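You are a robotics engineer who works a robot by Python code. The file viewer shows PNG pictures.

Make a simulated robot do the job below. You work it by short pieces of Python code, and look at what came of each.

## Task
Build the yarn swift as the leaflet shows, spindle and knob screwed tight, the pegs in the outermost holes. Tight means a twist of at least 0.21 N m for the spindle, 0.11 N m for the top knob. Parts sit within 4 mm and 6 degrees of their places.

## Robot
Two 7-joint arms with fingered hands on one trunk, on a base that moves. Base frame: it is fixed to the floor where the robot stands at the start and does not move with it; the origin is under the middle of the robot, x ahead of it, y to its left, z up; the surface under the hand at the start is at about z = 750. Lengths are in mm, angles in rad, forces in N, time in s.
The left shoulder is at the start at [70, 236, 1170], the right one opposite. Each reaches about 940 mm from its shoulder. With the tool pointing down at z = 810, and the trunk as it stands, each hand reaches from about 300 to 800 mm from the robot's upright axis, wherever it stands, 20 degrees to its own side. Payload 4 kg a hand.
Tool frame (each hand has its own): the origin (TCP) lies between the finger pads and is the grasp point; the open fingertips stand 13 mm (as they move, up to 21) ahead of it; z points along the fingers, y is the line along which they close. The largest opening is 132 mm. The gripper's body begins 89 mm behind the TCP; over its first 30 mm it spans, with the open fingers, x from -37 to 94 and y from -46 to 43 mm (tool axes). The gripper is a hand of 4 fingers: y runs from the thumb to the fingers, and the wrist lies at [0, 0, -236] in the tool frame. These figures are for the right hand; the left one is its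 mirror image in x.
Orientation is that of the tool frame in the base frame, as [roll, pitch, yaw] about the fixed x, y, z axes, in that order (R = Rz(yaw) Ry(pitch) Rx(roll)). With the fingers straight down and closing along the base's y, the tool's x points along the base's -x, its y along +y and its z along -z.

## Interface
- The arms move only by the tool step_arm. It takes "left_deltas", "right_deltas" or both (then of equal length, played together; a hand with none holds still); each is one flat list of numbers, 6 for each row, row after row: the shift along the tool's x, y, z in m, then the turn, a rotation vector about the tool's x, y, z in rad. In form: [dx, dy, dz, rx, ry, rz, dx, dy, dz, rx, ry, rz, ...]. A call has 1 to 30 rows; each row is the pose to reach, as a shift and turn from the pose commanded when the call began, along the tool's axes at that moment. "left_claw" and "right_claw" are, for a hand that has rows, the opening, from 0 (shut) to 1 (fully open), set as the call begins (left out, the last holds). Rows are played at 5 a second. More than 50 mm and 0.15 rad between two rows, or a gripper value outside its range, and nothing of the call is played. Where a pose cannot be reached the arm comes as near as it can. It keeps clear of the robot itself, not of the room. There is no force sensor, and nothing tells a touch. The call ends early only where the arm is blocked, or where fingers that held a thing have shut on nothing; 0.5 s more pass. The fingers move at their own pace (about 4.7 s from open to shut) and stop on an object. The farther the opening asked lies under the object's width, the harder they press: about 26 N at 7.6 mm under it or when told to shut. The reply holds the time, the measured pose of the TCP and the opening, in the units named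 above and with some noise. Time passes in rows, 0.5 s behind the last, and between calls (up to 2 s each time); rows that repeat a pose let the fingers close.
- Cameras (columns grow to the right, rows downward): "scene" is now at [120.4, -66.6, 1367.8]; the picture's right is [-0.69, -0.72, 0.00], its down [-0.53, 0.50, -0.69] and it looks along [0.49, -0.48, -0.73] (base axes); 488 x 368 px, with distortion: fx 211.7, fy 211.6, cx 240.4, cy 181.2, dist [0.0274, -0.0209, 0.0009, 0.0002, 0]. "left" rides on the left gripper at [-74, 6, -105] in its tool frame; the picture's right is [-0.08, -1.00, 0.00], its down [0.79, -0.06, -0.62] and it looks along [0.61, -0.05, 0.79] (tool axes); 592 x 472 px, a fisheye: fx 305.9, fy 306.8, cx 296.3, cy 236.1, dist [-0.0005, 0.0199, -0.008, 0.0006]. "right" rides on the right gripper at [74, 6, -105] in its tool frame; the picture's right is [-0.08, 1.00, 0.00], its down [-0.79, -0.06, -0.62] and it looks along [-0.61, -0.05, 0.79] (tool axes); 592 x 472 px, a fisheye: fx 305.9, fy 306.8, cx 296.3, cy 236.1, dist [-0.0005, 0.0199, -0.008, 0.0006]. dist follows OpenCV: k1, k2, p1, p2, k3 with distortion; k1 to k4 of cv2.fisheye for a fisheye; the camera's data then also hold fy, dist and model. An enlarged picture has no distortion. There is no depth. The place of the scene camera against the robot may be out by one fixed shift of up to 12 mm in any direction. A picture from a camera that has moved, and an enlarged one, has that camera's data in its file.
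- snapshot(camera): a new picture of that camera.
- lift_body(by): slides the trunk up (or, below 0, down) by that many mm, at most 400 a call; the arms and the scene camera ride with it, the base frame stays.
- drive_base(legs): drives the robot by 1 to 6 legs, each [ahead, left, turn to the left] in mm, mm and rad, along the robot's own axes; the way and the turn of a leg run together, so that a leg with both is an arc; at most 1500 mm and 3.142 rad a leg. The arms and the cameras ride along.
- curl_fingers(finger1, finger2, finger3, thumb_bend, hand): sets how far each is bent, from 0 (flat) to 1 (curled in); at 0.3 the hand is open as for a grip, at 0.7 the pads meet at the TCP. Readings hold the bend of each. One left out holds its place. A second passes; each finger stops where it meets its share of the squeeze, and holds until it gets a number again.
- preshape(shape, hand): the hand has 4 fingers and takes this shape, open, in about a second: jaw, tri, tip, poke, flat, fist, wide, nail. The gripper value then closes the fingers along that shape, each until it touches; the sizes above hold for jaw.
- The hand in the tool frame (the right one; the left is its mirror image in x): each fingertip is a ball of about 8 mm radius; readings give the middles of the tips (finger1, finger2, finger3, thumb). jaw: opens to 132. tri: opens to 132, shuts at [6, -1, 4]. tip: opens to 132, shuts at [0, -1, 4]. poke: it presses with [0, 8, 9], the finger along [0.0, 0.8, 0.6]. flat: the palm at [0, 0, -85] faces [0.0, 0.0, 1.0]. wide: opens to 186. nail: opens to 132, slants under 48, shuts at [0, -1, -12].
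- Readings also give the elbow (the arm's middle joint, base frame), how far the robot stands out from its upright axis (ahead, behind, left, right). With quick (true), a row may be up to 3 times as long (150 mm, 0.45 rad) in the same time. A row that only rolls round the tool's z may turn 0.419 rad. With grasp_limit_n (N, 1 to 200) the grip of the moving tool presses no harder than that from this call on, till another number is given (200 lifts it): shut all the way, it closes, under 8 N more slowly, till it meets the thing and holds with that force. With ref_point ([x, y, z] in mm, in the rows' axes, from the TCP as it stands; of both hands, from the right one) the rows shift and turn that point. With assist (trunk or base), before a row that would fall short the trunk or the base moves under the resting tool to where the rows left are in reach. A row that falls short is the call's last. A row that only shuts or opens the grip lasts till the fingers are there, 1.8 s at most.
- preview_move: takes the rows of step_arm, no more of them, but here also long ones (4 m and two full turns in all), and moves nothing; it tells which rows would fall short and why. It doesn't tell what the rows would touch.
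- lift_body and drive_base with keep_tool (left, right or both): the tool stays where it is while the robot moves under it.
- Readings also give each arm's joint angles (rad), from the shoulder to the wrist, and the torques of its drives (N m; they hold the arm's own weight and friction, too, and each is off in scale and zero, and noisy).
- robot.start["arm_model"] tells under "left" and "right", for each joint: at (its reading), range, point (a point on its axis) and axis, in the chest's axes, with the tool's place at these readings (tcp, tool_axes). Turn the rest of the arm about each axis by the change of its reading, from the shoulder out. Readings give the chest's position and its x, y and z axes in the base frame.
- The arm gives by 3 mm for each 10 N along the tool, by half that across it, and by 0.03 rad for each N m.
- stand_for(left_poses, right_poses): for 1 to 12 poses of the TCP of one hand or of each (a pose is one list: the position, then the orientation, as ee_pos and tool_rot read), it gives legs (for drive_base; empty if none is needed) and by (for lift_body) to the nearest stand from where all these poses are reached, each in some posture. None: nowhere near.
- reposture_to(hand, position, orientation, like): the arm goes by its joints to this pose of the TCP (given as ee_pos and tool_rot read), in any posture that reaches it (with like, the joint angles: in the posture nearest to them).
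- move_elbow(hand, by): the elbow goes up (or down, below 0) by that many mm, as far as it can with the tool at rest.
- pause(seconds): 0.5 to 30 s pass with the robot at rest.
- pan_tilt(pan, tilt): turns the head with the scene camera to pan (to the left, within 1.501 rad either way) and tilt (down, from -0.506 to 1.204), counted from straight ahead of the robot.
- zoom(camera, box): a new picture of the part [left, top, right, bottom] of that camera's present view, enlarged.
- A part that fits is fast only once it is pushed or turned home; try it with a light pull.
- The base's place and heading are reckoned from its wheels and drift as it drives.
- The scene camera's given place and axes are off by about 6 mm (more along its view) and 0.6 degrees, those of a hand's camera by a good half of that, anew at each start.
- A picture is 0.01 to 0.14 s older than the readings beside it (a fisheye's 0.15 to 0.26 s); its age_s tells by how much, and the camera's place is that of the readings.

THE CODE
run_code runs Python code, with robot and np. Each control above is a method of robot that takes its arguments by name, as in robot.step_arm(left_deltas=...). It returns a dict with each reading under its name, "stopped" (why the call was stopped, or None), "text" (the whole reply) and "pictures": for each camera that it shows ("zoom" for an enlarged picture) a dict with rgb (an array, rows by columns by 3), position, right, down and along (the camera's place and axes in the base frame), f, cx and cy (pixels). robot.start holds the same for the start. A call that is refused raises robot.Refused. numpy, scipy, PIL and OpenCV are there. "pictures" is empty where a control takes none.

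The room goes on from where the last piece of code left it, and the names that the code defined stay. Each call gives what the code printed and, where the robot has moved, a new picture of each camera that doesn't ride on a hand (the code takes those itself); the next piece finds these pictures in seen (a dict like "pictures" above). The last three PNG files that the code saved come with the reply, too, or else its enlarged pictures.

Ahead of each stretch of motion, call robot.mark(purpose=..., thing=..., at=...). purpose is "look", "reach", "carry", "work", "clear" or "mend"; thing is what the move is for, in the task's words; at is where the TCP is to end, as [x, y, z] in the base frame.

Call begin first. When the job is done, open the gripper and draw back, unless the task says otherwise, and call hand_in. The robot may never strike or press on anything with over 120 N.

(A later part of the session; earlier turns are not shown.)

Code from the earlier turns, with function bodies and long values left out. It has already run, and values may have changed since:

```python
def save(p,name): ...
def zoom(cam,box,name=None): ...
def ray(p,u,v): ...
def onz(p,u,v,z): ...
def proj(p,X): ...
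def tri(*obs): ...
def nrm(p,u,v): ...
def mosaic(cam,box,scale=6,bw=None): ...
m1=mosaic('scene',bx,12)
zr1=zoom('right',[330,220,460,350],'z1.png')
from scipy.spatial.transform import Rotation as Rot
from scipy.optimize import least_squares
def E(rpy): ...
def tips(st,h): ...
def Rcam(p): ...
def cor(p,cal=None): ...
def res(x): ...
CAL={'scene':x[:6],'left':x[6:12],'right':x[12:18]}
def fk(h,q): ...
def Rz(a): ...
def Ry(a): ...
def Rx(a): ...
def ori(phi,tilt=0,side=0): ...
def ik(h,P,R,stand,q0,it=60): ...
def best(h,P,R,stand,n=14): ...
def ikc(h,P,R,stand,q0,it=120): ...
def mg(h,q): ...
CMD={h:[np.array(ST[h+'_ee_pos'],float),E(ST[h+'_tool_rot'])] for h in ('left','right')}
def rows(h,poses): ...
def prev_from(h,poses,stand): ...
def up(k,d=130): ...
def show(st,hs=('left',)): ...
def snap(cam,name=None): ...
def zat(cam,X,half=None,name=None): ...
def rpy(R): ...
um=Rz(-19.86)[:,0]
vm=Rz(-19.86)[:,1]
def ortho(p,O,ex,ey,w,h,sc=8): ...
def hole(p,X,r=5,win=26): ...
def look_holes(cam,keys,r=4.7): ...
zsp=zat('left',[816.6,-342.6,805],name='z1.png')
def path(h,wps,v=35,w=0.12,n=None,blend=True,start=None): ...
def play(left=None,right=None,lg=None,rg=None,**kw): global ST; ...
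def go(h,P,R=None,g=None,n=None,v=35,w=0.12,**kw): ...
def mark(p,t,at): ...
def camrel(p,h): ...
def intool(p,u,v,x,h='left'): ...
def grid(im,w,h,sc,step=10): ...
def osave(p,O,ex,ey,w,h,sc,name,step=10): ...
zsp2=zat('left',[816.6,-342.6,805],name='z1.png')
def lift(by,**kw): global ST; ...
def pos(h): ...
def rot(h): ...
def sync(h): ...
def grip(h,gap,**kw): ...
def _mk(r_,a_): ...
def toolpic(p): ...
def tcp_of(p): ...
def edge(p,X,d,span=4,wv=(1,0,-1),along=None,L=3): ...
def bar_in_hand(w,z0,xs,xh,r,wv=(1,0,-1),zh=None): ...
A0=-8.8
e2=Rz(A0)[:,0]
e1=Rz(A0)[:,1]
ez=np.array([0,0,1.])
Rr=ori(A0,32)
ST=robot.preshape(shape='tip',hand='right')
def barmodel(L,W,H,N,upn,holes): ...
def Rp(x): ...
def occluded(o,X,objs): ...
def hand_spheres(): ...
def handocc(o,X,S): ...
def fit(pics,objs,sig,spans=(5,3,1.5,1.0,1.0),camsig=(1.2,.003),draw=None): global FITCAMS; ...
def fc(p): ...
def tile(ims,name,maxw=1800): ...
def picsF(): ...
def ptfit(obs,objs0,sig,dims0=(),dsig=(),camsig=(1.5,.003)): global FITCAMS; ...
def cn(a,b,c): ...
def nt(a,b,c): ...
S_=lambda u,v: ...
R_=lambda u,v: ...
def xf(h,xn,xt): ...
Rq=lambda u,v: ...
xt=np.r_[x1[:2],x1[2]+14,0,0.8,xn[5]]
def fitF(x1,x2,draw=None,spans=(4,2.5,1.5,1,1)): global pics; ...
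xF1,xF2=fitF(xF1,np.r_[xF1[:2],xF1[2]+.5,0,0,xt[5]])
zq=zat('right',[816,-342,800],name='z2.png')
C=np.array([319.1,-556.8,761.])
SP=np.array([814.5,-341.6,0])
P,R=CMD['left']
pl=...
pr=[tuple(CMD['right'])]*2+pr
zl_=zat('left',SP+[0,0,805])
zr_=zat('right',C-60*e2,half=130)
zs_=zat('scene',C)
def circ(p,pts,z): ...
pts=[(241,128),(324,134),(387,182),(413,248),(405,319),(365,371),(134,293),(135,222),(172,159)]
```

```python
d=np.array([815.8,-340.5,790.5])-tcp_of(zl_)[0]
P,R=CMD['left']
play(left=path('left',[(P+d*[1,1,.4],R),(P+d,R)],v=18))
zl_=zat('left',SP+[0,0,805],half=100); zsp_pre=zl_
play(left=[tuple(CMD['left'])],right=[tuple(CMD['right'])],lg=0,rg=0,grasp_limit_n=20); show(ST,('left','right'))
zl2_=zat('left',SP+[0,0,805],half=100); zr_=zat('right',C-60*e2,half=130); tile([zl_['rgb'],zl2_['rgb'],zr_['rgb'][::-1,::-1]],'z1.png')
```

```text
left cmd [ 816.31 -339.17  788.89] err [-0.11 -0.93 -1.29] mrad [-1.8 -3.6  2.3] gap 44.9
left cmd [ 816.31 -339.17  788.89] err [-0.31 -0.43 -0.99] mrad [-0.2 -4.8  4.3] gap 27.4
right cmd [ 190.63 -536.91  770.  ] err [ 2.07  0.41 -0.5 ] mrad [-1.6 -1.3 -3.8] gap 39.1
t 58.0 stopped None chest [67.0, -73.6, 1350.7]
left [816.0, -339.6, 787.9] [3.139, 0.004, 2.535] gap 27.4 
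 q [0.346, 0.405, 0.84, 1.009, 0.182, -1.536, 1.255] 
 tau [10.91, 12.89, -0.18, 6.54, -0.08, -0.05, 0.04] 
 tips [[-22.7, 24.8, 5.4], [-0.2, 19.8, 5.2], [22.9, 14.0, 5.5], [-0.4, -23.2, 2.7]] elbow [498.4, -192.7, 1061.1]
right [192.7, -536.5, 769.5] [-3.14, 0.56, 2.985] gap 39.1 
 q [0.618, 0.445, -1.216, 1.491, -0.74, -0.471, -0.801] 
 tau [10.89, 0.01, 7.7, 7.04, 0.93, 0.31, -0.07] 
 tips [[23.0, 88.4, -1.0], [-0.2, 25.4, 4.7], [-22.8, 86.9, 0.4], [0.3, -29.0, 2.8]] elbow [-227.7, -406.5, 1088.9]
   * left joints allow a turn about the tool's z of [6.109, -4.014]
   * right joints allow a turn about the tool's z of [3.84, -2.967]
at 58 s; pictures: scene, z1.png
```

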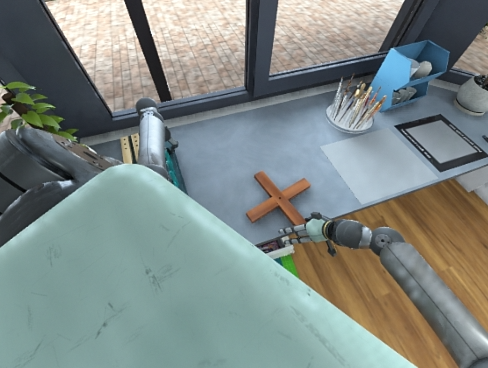

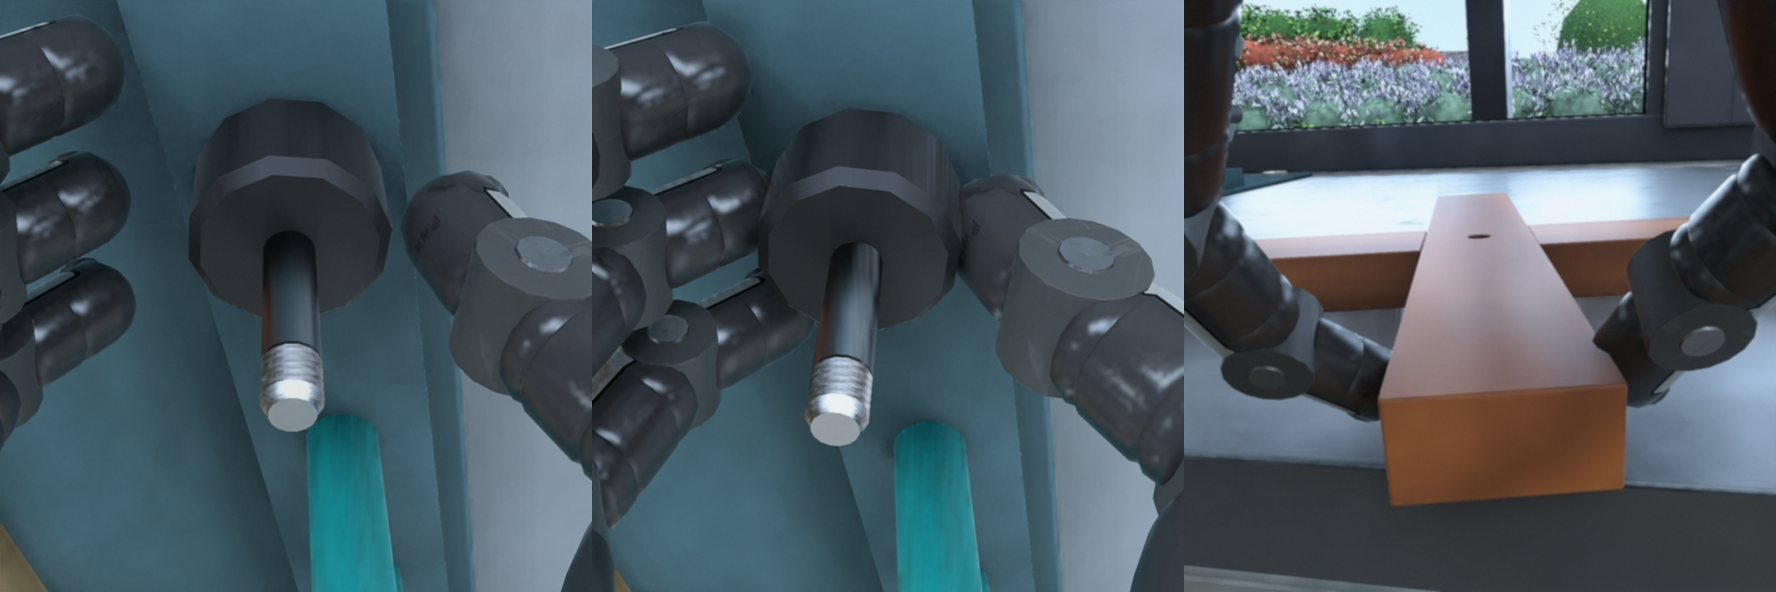

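```python
def tz(p,u,v,z):
    return onz(cor(toolpic(p)),u,v,z)
print('pre: finger edge',tz(zl_,131,203,5),'thumb edge',tz(zl_,404,225,4.7),'finger1',tz(zl_,123,68,6),'finger3',tz(zl_,135,305,6))
pts=[(271,155),(333,163),(380,198),(391,240),(382,275),(352,301),(203,273),(189,236),(193,205),(220,174)]
for z in (-3,-5): print(circ(cor(toolpic(zl_)),pts,z),tz(zl_,292.5,414.5,z-36))
pts2=[(u-592,v) for u,v in [(833,167),(896,172),(943,206),(961,250),(952,288),(922,314),(775,289),(759,252),(762,218),(785,188)]]
for z in (-3,-5): print(circ(cor(toolpic(zl2_)),pts2,z),tz(zl2_,835-592,429,z-36))
print('post: finger edge',tz(zl2_,770-592,205,5),'thumb edge',tz(zl2_,950-592,230,3))
print(tcp_of(zl_)[0],tcp_of(zl2_)[0])
```

```text
pre: finger edge [ 0.59 24.05  5.  ] thumb edge [  1.38 -21.49   4.7 ] finger1 [-22.72  24.67   6.  ] finger3 [23.57 24.14  6.  ]
(array([ 0.7 , -2.16, 16.1 ]), np.float64(0.33155359258501166)) [  1.19  -1.92 -39.  ]
(array([-0.75, -2.  , 15.8 ]), np.float64(0.32536790454705644)) [ -1.01  -1.69 -41.  ]
(array([ 2.66,  0.78, 16.3 ]), np.float64(0.36236727406757197)) [  3.7    3.74 -39.  ]
(array([ 1.17,  0.88, 16.  ]), np.float64(0.3556067051499768)) [  1.43   3.82 -41.  ]
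post: finger edge [-0.26 15.79  5.  ] thumb edge [  1.11 -14.07   3.  ]
[ 816.69 -339.83  789.18] [ 816.48 -339.38  789.54]
at 58 s; pictures: none, as the robot has not moved
```

```python
mark('carry','spindle',np.r_[C[:2],788])
P,R=CMD['left']
go('left',P+[0,0,48]-1.5*R[:,1],v=12); show(ST)
zl3=zat('left',pos('left')+[0,0,15],half=100); zr_=zat('right',pos('left')); tile([zl3['rgb'],zr_['rgb'][::-1,::-1]],'z1.png')
```

```text
left cmd [ 815.45 -340.39  836.89] err [ 0.65 -1.11  0.71] mrad [-1.8 -3.6  2.3] gap 20.8
t 59.7 stopped None chest [67.2, -73.9, 1350.7]
left [816.1, -341.5, 837.6] [3.141, 0.004, 2.533] gap 20.8 
 q [0.326, 0.405, 0.819, 1.161, 0.204, -1.679, 1.25] 
 tau [10.35, 14.81, 0.2, 6.58, 0.05, -0.19, 0.06] 
 tips [[-23.3, 12.1, 1.7], [-0.3, 24.7, 6.3], [23.2, -0.2, 0.9], [-0.3, -18.8, 2.2]] elbow [496.3, -186.7, 1061.4]
   * left joints allow a turn about the tool's z of [5.76, -2.967]
at 60 s; pictures: scene, z1.png
```

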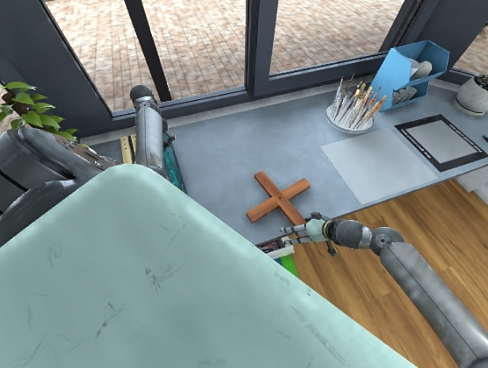

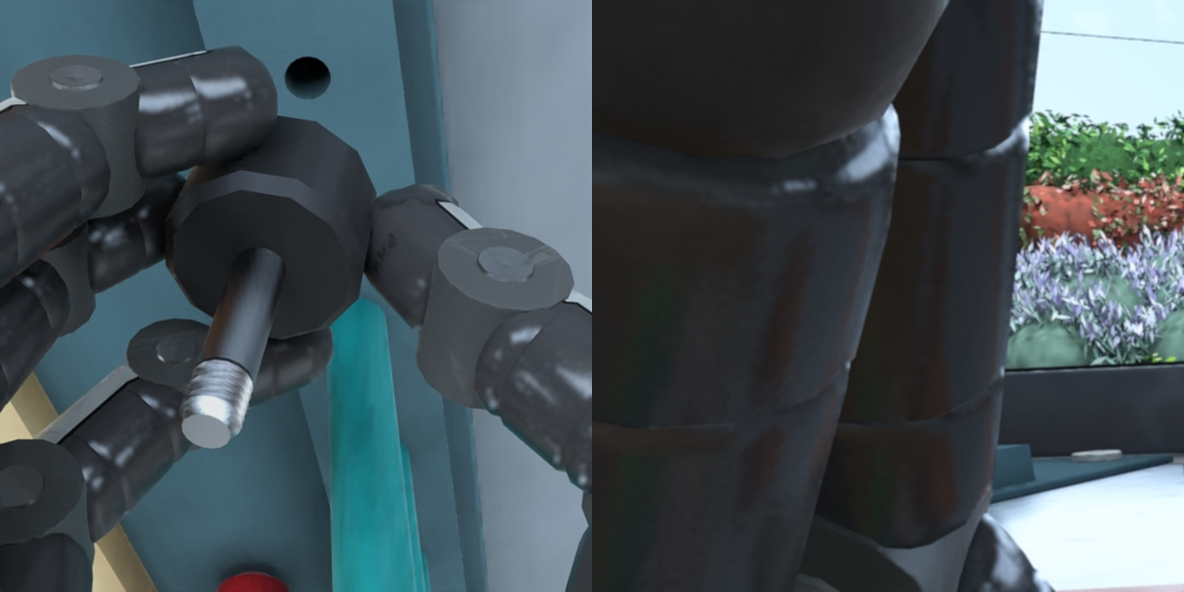

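```python
def cylmodel(circles,cyls):
    return dict(circles=circles,cyls=cyls)
def axisfit(obs,x0,sg,dims=None):
    """obs: (cam,u,v,kind,s,r,sd): kind 'pt' point on the axis at s; 'circ' point on circle (s,r); 'sil' point on the outline of a cylinder r. x=(X,Y,Z,ax,ay): axis=(ax,ay,sign)"""
    sgn=x0[5]
    def rs(x):
        O=x[:3]; a=np.array([x[3],x[4],sgn]); a/=np.linalg.norm(a); out=[]
        for c,u,v,kind,s,r,sd in obs:
            o,d=ray(c,u,v)
            if kind=='pt':
                X=O+s*a-o; e=X-d*(X@d); out+=list(e/sd)
            elif kind=='circ':
                t=((O+s*a-o)@a)/(d@a); out.append((np.linalg.norm(o+t*d-O-s*a)-r)/sd)
            else:
                n=np.cross(d,a); n/=np.linalg.norm(n); out.append((abs((O-o)@n)-r)/sd)
        return np.r_[out,(x-x0[:5])/sg]
    so=least_squares(rs,np.array(x0[:5],float),x_scale=[1,1,1,.02,.02]); a=np.array([so.x[3],so.x[4],sgn]); a/=np.linalg.norm(a)
    print('O',so.x[:3],'axis',a.round(3).tolist(),'rms',np.sqrt((so.fun**2).mean()).round(2)); return so.x[:3],a
def sp_obs(c,ring,top): return [(c,u,v,'circ',-2,16.3,.3) for u,v in ring]+[(c,*top,'pt',34,0,.15)]
x0=np.array([0,0,-6,0,0,-1.]); sg=np.array([5,5,3,.3,.3])
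axisfit(sp_obs(cor(toolpic(zl_)),pts,(292.5,414.5)),x0,sg)
axisfit(sp_obs(cor(toolpic(zl2_)),pts2,(835-592,429)),x0,sg)
Oh,ah=axisfit(sp_obs(cor(toolpic(zl3)),[(241,171),(298,180),(346,216),(362,262),(348,304),(310,331),(165,250),(172,213),(198,184),(184,296)],(206,430)),x0,sg)
```

```text
O [ 1.23 -2.24 -4.26] axis [0.023, 0.009, -1.0] rms 0.78
O [ 2.3   1.1  -5.44] axis [0.03, 0.078, -0.996] rms 0.33
O [ 2.89  7.6  -4.37] axis [0.026, 0.154, -0.988] rms 0.75
at 60 s; pictures: none, as the robot has not moved
```

```python
def align(a,b):
    a=np.array(a)/np.linalg.norm(a); b=np.array(b)/np.linalg.norm(b); n=np.cross(a,b); s=np.linalg.norm(n)
    return Rot.from_rotvec(n/max(s,1e-12)*np.arctan2(s,a@b)).as_matrix()
zrH=zat('right',C+[0,0,25]); zsH=zat('scene',C); print(hole(zsH,C+[0,0,10.5],4.5))
R=ori(-99)@align(ah,[0,0,-1]); Pt=np.r_[C[:2],828]-R@Oh
sync('left'); P,R0_=CMD['left']
pl=path('left',[(P-90*vm-10*um+[0,0,8],R0_),(Pt+[60,25,15],R),(Pt,R)],v=40,w=0.13)
print(robot.preview_move(left_deltas=rows('left',pl))['text'],len(pl))
play(left=pl); show(ST)
def views(X,hl=100,hr=50,Xl=None,name='z1.png'):
    global zl_,zr_,zs_
    zl_=zat('left',X if Xl is None else Xl,half=hl); zr_=zat('right',X,half=hr); zs_=zat('scene',X,half=20)
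    tile([zl_['rgb'],zr_['rgb'][::-1,::-1],zs_['rgb']],name)
views(C+[0,0,45],Xl=pos('left'))
```

```text
(array([ 319.05, -556.74,  771.5 ]), array([249.79, 183.32]), np.float64(4.624214506904627), np.float64(0.050539647515754016))
every row is in reach
left fingertips at the last pose, as now bent (base frame): [[319.0, -583.0, 821.0], [336.0, -562.0, 820.0], [313.0, -535.0, 822.0], [292.0, -555.0, 817.0]] 17
left cmd [ 311.92 -558.46  822.44] err [-1.72 -0.24 -0.04] mrad [-3.9  2.1  3.3] gap 16.7
t 64.3 stopped None chest [64.4, -75.5, 1350.6]
left [310.2, -558.7, 822.4] [2.988, -0.022, 1.419] gap 16.7 
 q [0.239, 0.065, -0.394, 1.557, 0.016, -1.78, 1.581] 
 tau [13.21, -2.88, 1.55, 6.84, 0.23, -0.21, 0.1] 
 tips [[-23.2, 10.4, 3.1], [0.1, 23.1, 5.9], [23.2, -0.2, 0.9], [-0.1, -19.5, 3.5]] elbow [346.2, -205.8, 1019.1]
   * left joints allow a turn about the tool's z of [3.142, -2.269]
at 64 s; pictures: scene, z1.png
```

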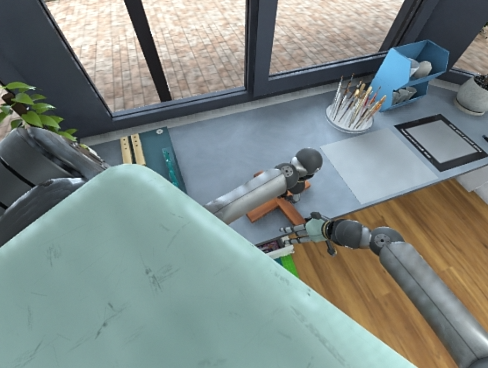

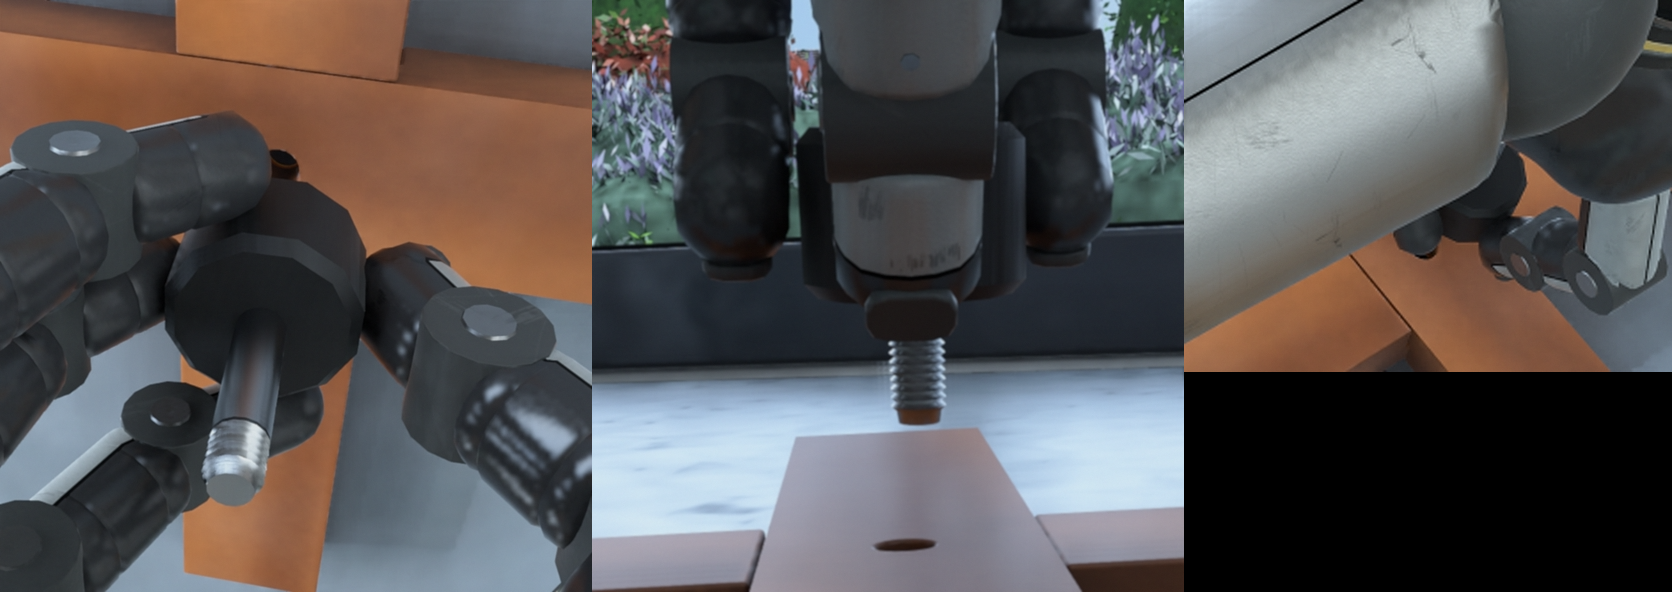

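```python
def crossmodel(m1_,m2_):
    R=Rz(90); bx=[(np.minimum(R@a,R@b),np.maximum(R@a,R@b)) for a,b in [(np.array(a,float),np.array(b,float)) for a,b in m1_['boxes']]]
    return dict(P=np.vstack([m1_['P']@R.T,m2_['P']]),D=np.vstack([m1_['D']@R.T,m2_['D']]),boxes=bx+m2_['boxes'])
mB=crossmodel(barmodel(299.6,43.8,21.9,45,True,[]),barmodel(299.6,43.8,21.9,45,False,[(0,4.55)]))
xB=np.array([319.1,-556.75,749.6,0,0,-8.87])
RR=lambda u,v:(591-(u-592),591-v)
pics=[zl_,zr_,zat('left',C,half=190),zat('right',C-40*e2,half=130),zat('scene',C)]
xB1,=fit(pics,[(mB,xB)],[[1,1,.3,.1,.1,.5]],spans=(3,2,1.5,1,1),camsig=(2,.003),draw='f.png'); print(xB1)
cl,cr=fc(zl_),fc(zr_)
Hh=tri((cl,281,164.5),(cr,*RR(905,545))); print('hole',Hh)
ring=[(244,235),(303,242),(348,275),(365,318),(354,358),(320,385),(165,316),(172,282),(196,252),(183,356)]
obs=sp_obs(cl,ring,(231,488))+[(cr,*RR(919.5,421),'pt',-40,0,.15)]+[(cr,*RR(u,v),'sil',0,15.9,.2) for u,v in [(798,150),(803,285),(1025,145),(1027,275)]]
O,a=axisfit(obs,np.r_[C[:2],828,0,0,1],np.array([5,5,5,.2,.2])); print('tip',O-40*a,O-40*a-Hh[0])
```

```text
left [2.74 0.23 0.43] [-3.07 -1.74  0.62]
right [ 0.29 -0.29 -0.01] [ 0.94  1.84 -0.81]
scene [0.13 0.06 1.32] [ 0.51 -0.41  0.71]
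[ 319.66 -556.86  749.65   -0.07    0.03   -8.76]
hole (array([ 319.04, -557.27,  771.34]), [0.61, 0.61])
O [ 311.81 -559.22  830.28] axis [-0.065, -0.005, 0.998] rms 1.63
tip [ 314.42 -559.03  790.36] [-4.62 -1.76 19.03]
at 64 s; pictures: f.png
```

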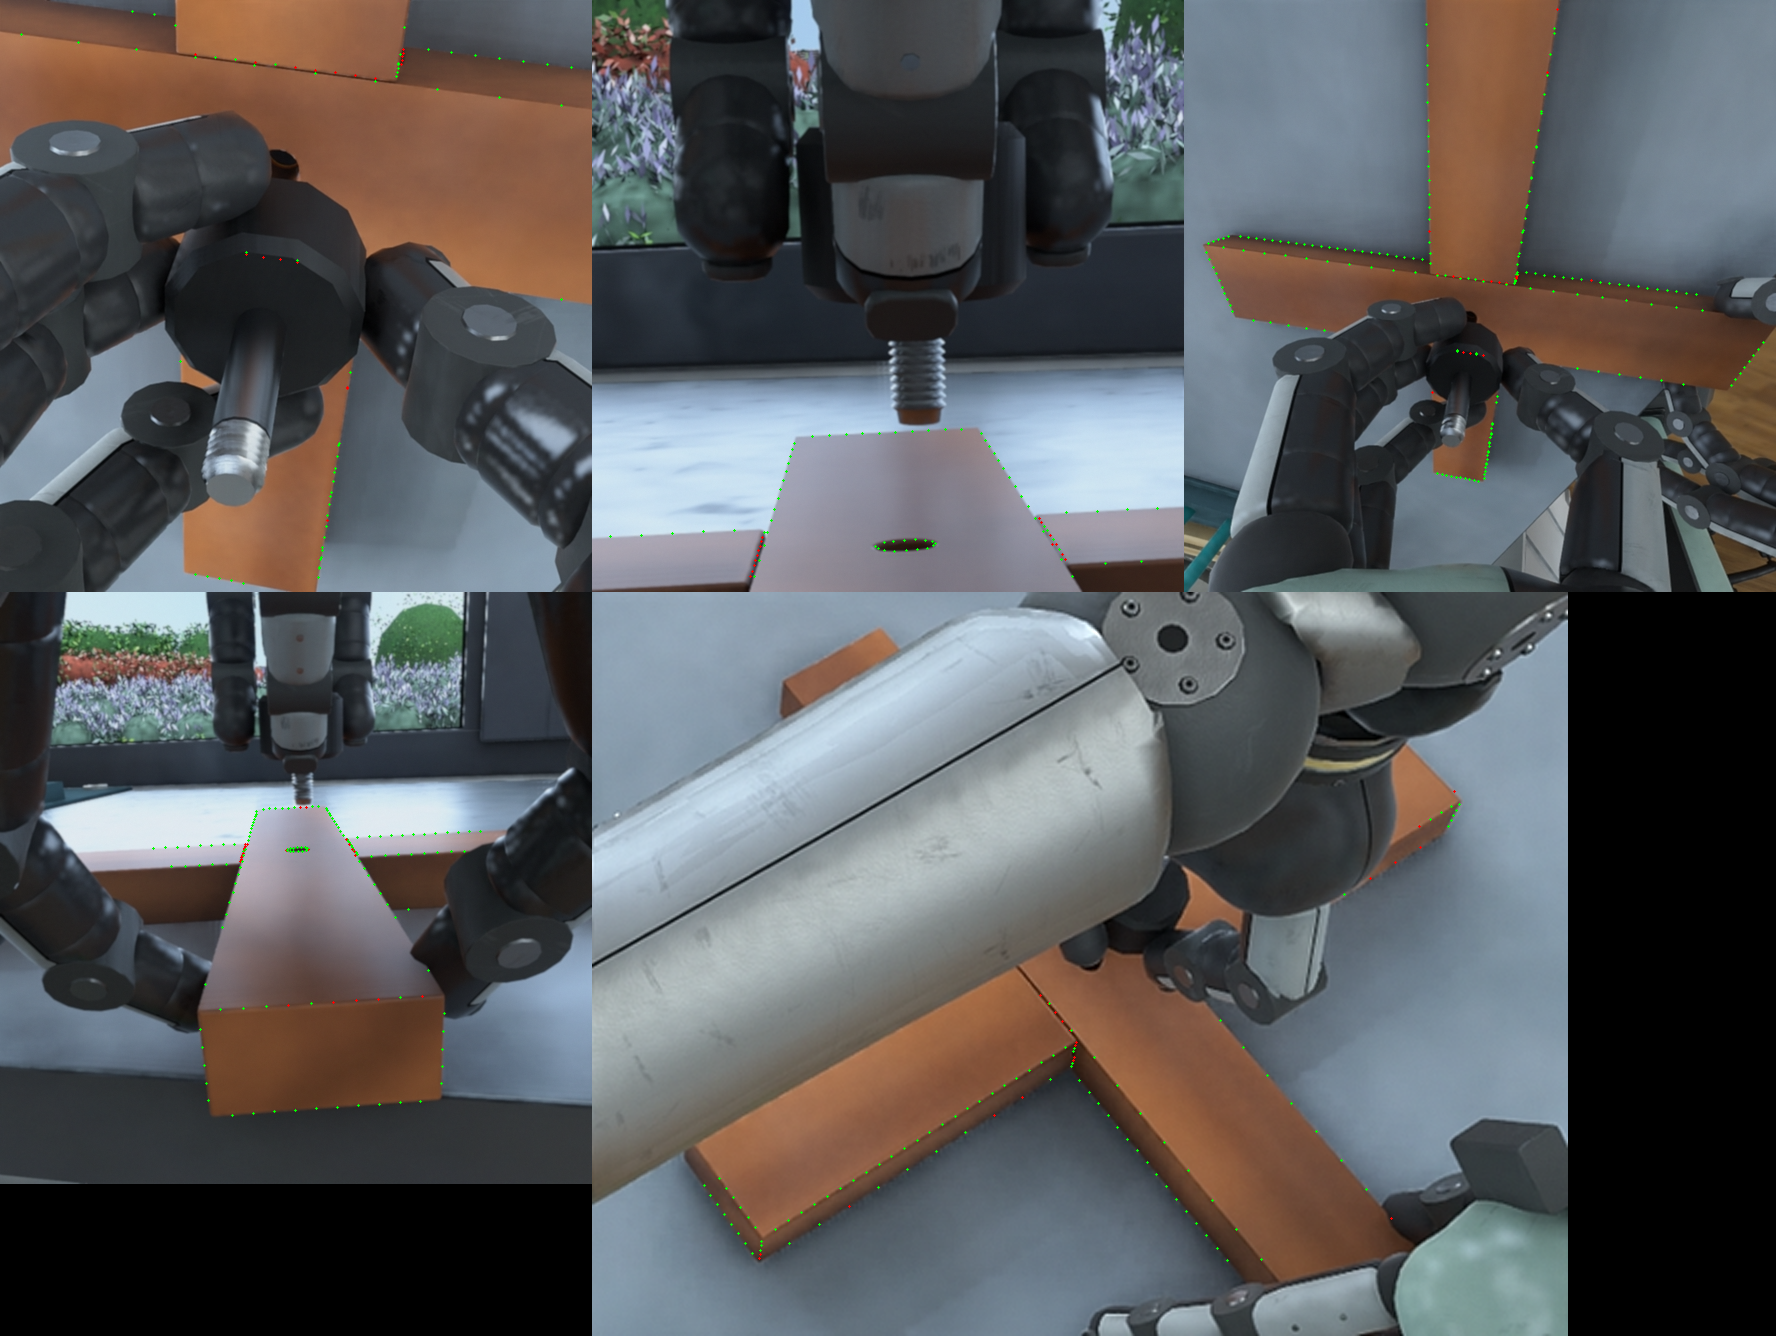

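```python
def put(h,tip,a,target):
    dR=align(a,ez); T_=tcp_of(zl_)[0]
    return CMD[h][0]+(np.array(target)+dR@(T_-tip)-T_),dR@CMD[h][1]
tip=O-40*a
P,R=put('left',tip,a,[319.3,-557.0,771.4+4])
go('left',P,R,n=4); show(ST)
views(C+[0,0,35],Xl=pos('left'))
```

```text
left cmd [ 318.94 -556.27  807.65] err [-1.54  0.97 -1.65] mrad [ 2.2 -2.8  3.4] gap 16.6
t 65.4 stopped None chest [64.4, -75.4, 1350.6]
left [317.4, -555.3, 806.0] [3.048, -0.014, 1.418] gap 16.6 
 q [0.208, 0.031, -0.302, 1.534, 0.005, -1.733, 1.51] 
 tau [13.15, -1.92, 0.76, 6.73, 0.17, -0.07, 0.12] 
 tips [[-23.2, 10.4, 3.1], [0.1, 23.1, 5.9], [23.2, -0.2, 0.9], [-0.1, -19.5, 3.5]] elbow [339.1, -200.6, 1015.6]
   * left joints allow a turn about the tool's z of [5.585, -2.443]
at 65 s; pictures: scene, z1.png
```

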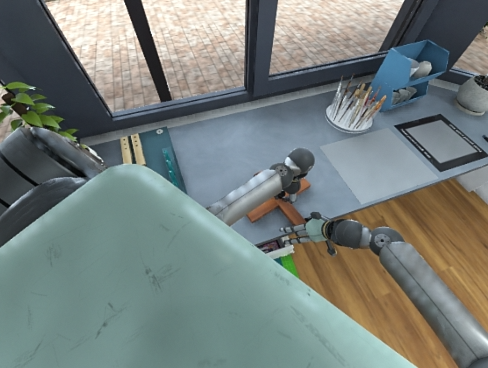

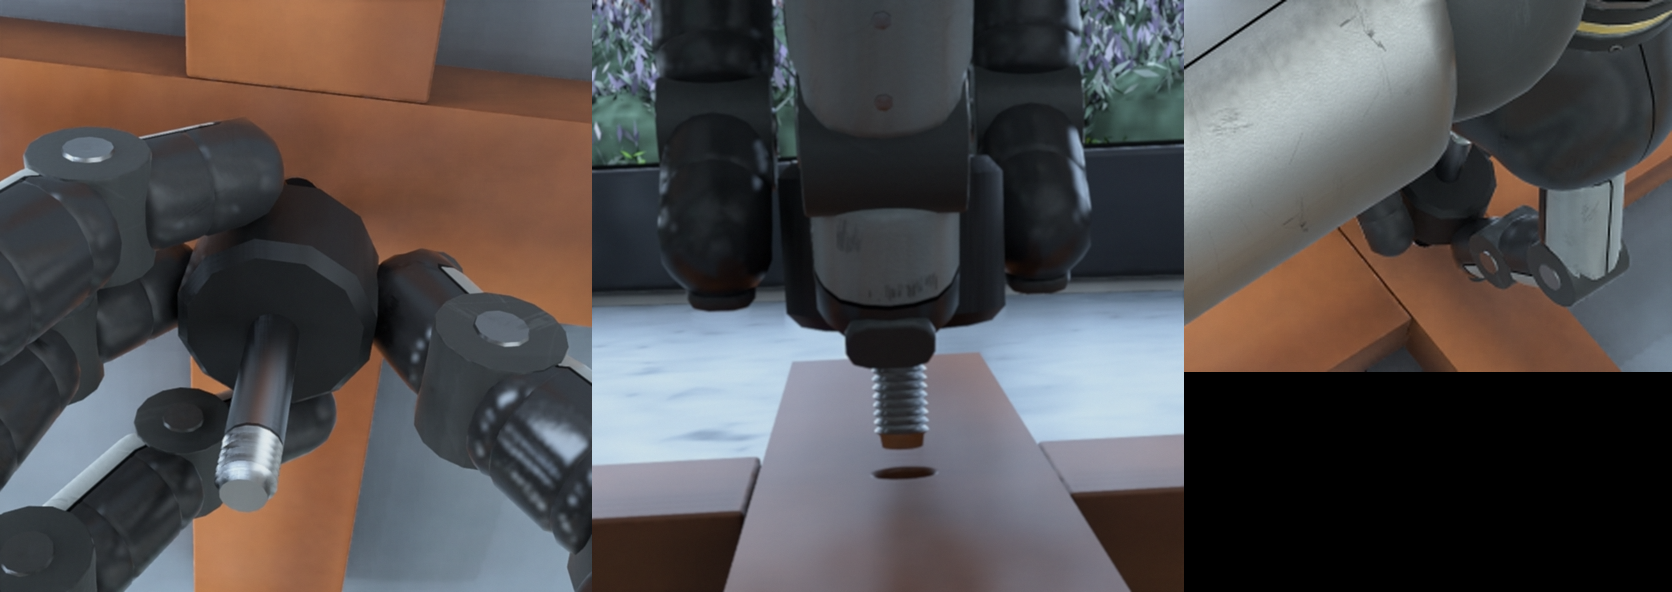

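```python
pics=[zl_,zr_,zat('left',C,half=190),zat('right',C-40*e2,half=130),zat('scene',C)]
xB1,=fit(pics,[(mB,xB)],[[1,1,.3,.1,.1,.5]],spans=(3,2,1.5,1,1),camsig=(2,.003)); print(xB1)
cl,cr=fc(zl_),fc(zr_)
ring=[(u+13,v+5) for u,v in ring]
obs=sp_obs(cl,ring,(244,494))+[(cr,*RR(903,445),'pt',-40,0,.15)]+[(cr,*RR(u,v),'sil',0,15.9,.2) for u,v in [(779,185),(786,312),(1002,172),(1005,303)]]
O,a=axisfit(obs,np.r_[C[:2],815,0,0,1],np.array([5,5,5,.2,.2])); tip=O-40*a; print('tip',tip,Rz(A0).T@(tip-xB1[:3]))
print('hole rim',Rz(A0).T@(onz(cl,299,177,771.5)-xB1[:3]),'lap corners',[Rz(A0).T@(onz(cl,u,v,771.5)-xB1[:3]) for u,v in ((187,77),(428,104))])
```

```text
left [ 2.03 -0.09 -1.79] [-2.85 -4.39 -2.53]
right [ 0.52 -0.23  0.05] [ 1.49  1.54 -0.47]
scene [-0.28  0.36  0.68] [ 0.84 -0.15  0.62]
[ 319.58 -556.67  749.6    -0.05    0.1    -8.79]
O [ 318.37 -556.7   815.55] axis [-0.011, -0.006, 1.0] rms 1.36
tip [ 318.79 -556.45  775.56] [-0.81  0.09 25.96]
hole rim [-0.02 -4.78 21.9 ] lap corners [array([ 21.76, -22.08,  21.9 ]), array([-22.2 , -22.05,  21.9 ])]
at 65 s; pictures: 393_zoom.png, 395_zoom.png, 397_zoom.png
```

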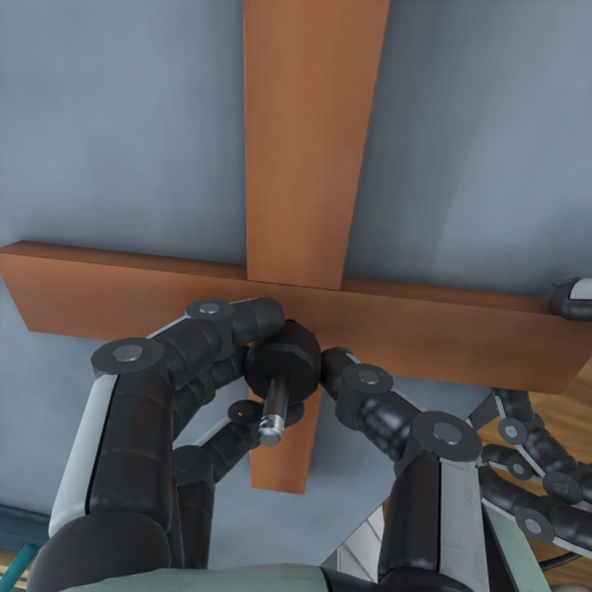

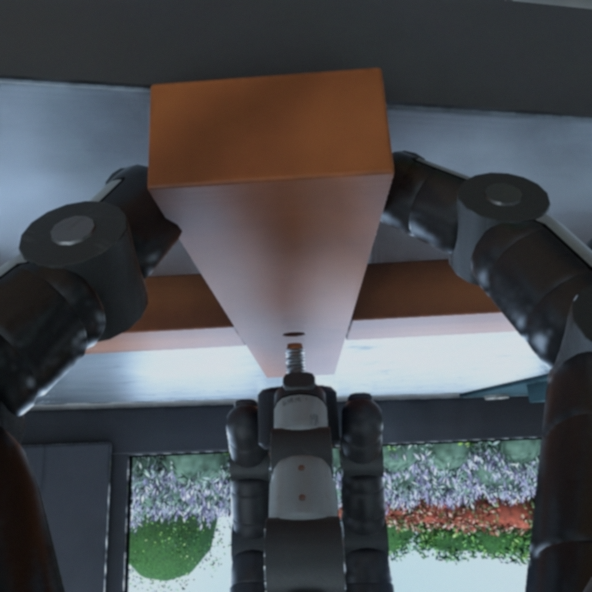

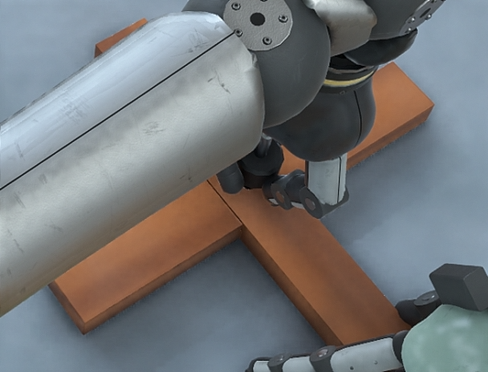

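```python
P,R=CMD['left']; P=P+0.7*e2
play(left=[(P-[0,0,dz],R) for dz in (2,5,9,13,16,18)]); show(ST)
views(C+[0,0,35],Xl=pos('left'))
```

```text
left cmd [ 319.64 -556.38  789.65] err [-0.64  0.38  0.85] mrad [ 0.1 -3.5  4.4] gap 16.1
t 67.1 stopped None chest [64.5, -75.2, 1350.6]
left [319.0, -556.0, 790.5] [3.047, -0.012, 1.419] gap 16.1 
 q [0.206, 0.031, -0.304, 1.489, 0.009, -1.686, 1.51] 
 tau [11.52, -3.05, 0.9, 6.23, 0.05, -0.01, 0.06] 
 tips [[-23.2, 10.4, 3.1], [0.1, 23.1, 5.9], [23.2, -0.2, 0.9], [-0.1, -19.5, 3.5]] elbow [339.1, -200.6, 1015.6]
   * left joints allow a turn about the tool's z of [5.585, -2.618]
at 67 s; pictures: scene, z1.png
```

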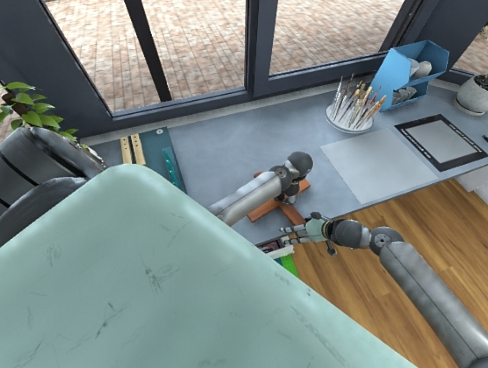

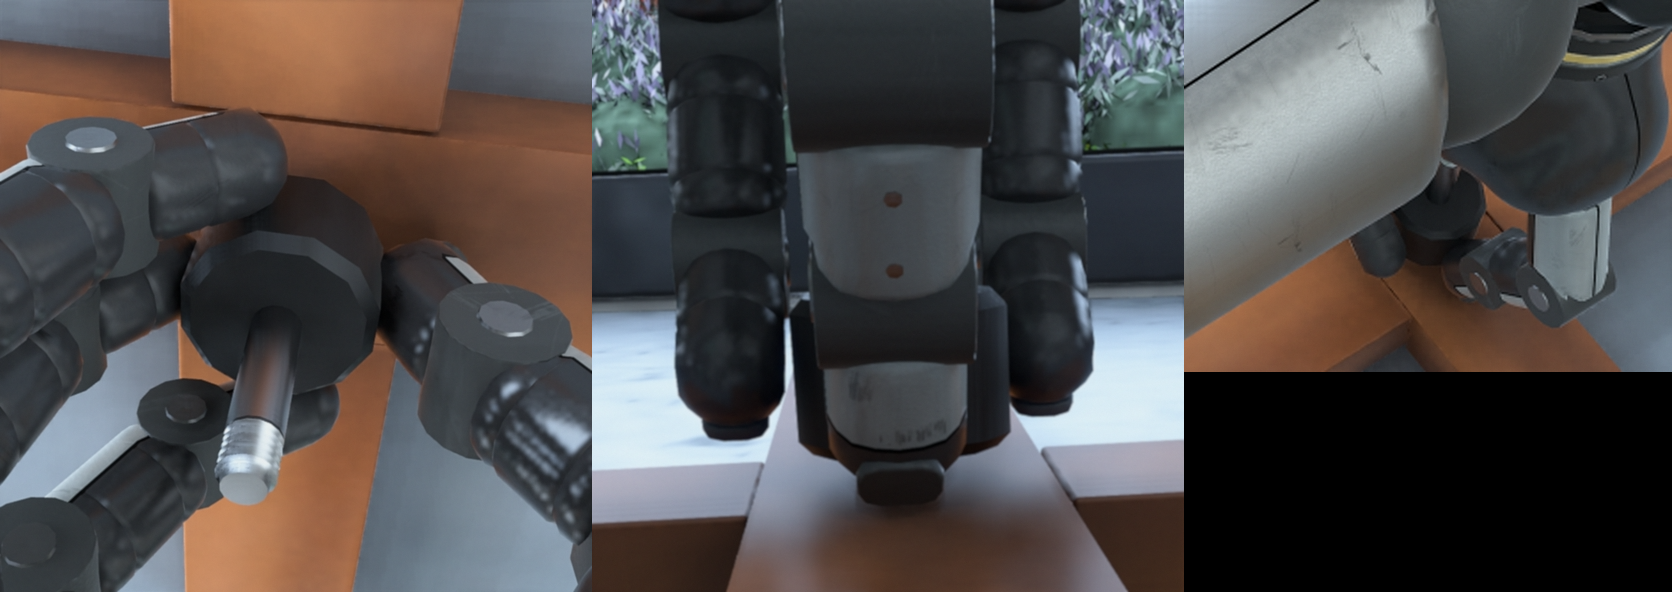

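```python
Oh,ah=axisfit(sp_obs(cor(toolpic(zl_)),[(u+4,v-9) for u,v in ring],(245,487)),np.array([0,0,-6,0,0,-1.]),np.array([5,5,3,.3,.3]))
def turn(h,deg,axis_tool,dz=0,w=0.147,n=None,start=None):
    P,R=start or CMD[h]; A=P+R@np.array(axis_tool,float)
    L=abs(np.radians(deg))/w; N=n or int(np.ceil(L+1.0))
    sp=np.minimum(np.minimum(np.arange(1,N+1)/2.,np.arange(N,0,-1)/2.),1); t=np.cumsum(sp)/sp.sum()
    return [(A+Rz(deg*a)@(P-A)+[0,0,dz*a],Rz(deg*a)@R) for a in t]
axl=Oh-11*ah-[0,1.3,0]; print(axl)
pl=turn('left',-240,axl,dz=-1.2); print(len(pl),robot.preview_move(left_deltas=rows('left',pl))['text'])
mark('work','spindle',pl[-1][0])
zr_s0=zr_
play(left=pl); show(ST,('left','right'))
views(C+[0,0,35],Xl=pos('left'))
```

```text
O [ 2.48  4.51 -3.81] axis [0.031, 0.103, -0.994] rms 0.53
[2.13 2.08 7.12]
30 left hand would fall short: row 23 (row 23: joint 5, 7 at its end (1 is at the shoulder); short by 3.0 mm and 0.157 rad; another posture of the arm reaches the last pose; with assist the robot looks for a place from which the rows are in reach)
left fingertips at the last pose, as now bent (base frame): [[342.0, -537.0, 786.0], [316.0, -534.0, 784.0], [303.0, -565.0, 787.0], [331.0, -574.0, 782.0]]
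left cmd [ 325.7  -556.36  788.45] err [-3.2   0.36  0.25] mrad [-1.3 -0.9 -2.7] gap 15.3
t 73.4 stopped None chest [64.1, -75.5, 1350.1]
left [322.5, -556.0, 788.7] [3.052, -0.011, -2.777] gap 15.3 
 q [0.37, -0.152, 0.241, 1.229, -1.194, -1.794, -1.939] 
 tau [13.28, 0.15, -0.62, 5.12, -0.1, -1.3, 0.03] 
 tips [[-22.5, 9.5, 2.9], [-0.4, 23.8, 6.0], [23.2, -3.9, 0.8], [0.0, -18.9, 3.8]] elbow [302.3, -259.9, 1039.1]
right [192.5, -536.0, 769.7] [3.141, 0.56, 2.993] gap 38.7 
 q [0.62, 0.442, -1.218, 1.489, -0.745, -0.471, -0.803] 
 tau [11.55, 2.27, 8.88, 5.19, 1.04, -0.21, 0.32] 
 tips [[22.6, 89.1, -1.4], [-0.2, 25.4, 4.7], [-23.4, 77.7, 4.8], [0.3, -29.0, 2.8]] elbow [-226.3, -407.4, 1091.8]
   * left joints allow a turn about the tool's z of [1.222, -6.283]
at 73 s; pictures: scene, z1.png
```

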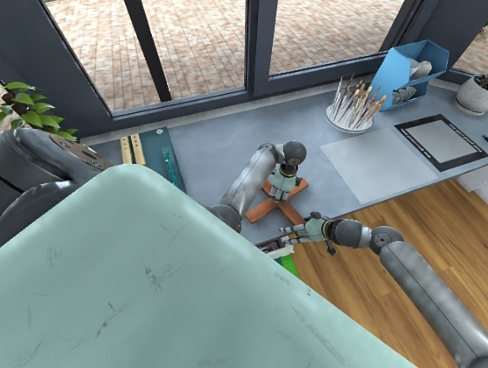

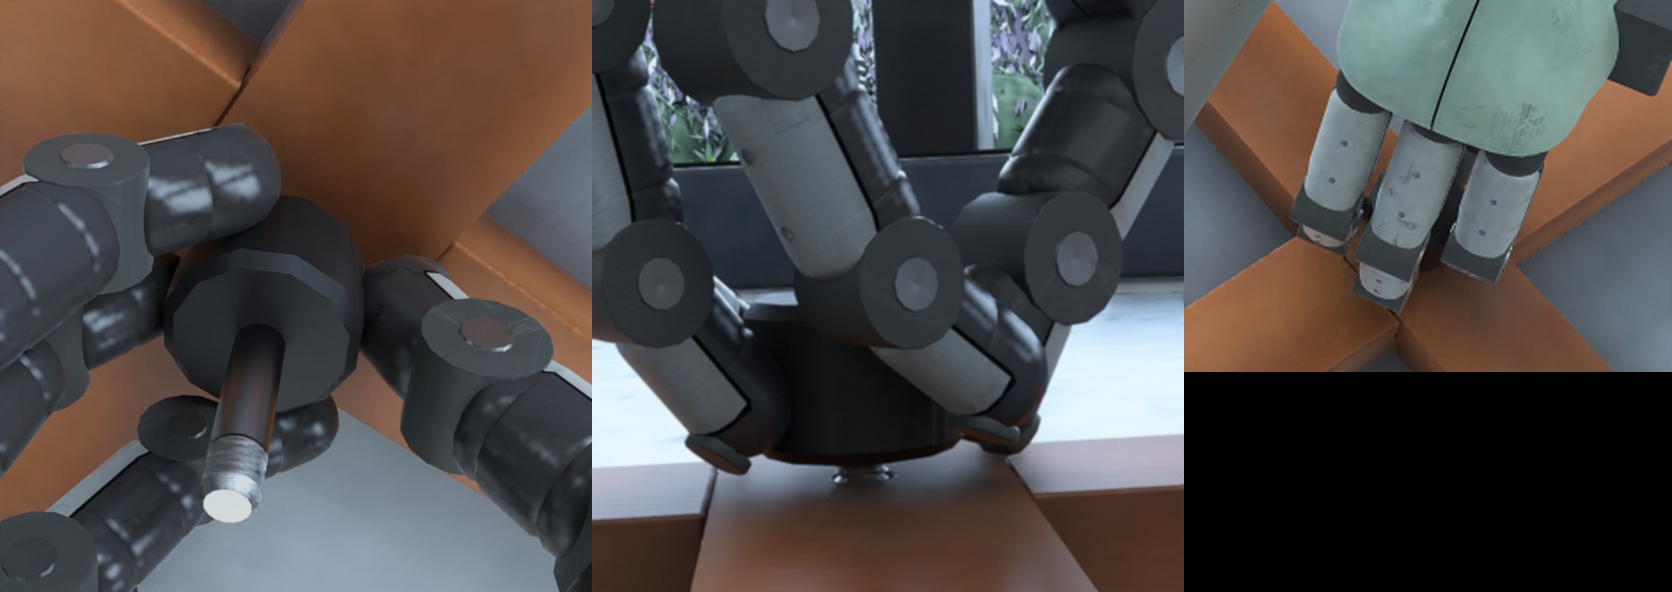

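```python
P,R=CMD['left']; Pm=P+[-2,0,0.5]
play(left=[(Pm,R)]*4+[(Pm+[0,0,1],R)],lg=43); show(ST,('left','right'))
views(C+[0,0,25],Xl=pos('left'))
def fitB(x0,draw=None,spans=(6,4,2,1.5,1,1),sg=[3,3,.3,.1,.1,2],extra=[]):
    global pics
    pics=[zl_,zr_,zat('left',C,half=190),zat('right',C-40*e2,half=130),zat('scene',C)]+extra
    x,=fit(pics,[(mB,x0)],[sg],spans=spans,camsig=(2,.003),draw=draw); print('base',x); return x
xB=fitB(xB+[0,4,0,0,0,2],'f.png')
```

```text
left cmd [ 323.7  -556.36  789.95] err [-2.7   2.06 -0.35] mrad [ 1.  -4.3 -0.8] gap 51.2
t 74.9 stopped None chest [64.4, -75.5, 1350.1]
left [321.0, -554.3, 789.6] [3.051, -0.007, -2.775] gap 51.2 
 q [0.368, -0.154, 0.239, 1.232, -1.194, -1.798, -1.934] 
 tau [15.28, -1.98, -1.36, 5.4, 0.02, -0.08, 0.11] 
 tips [[-23.6, 28.9, 5.4], [-0.3, 34.1, 5.4], [23.0, 29.1, 5.1], [-0.5, -37.8, 3.0]] elbow [302.9, -259.7, 1039.0]
right [192.5, -536.8, 769.8] [3.141, 0.56, 2.992] gap 38.7 
 q [0.62, 0.443, -1.216, 1.491, -0.744, -0.471, -0.801] 
 tau [10.4, 0.5, 8.04, 6.67, 1.09, 0.07, 0.2] 
 tips [[22.6, 89.1, -1.4], [-0.2, 25.4, 4.7], [-23.4, 77.7, 4.8], [0.3, -29.0, 2.8]] elbow [-229.1, -406.8, 1089.5]
   * left joints allow a turn about the tool's z of [1.222, -6.283]
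left [-0.68 -0.1  -1.56] [-0.4  -0.74  1.43]
right [-2.37 -2.17 -0.2 ] [-0.65  4.62 -1.39]
left [-0.97 -0.75 -0.67] [-2.58 -2.23  1.53]
scene [-0.23  0.02 -0.04] [0.04 0.39 2.34]
base [ 319.29 -553.73  749.62    0.02   -0.01   -7.42]
at 75 s; pictures: scene, z1.png, f.png
```

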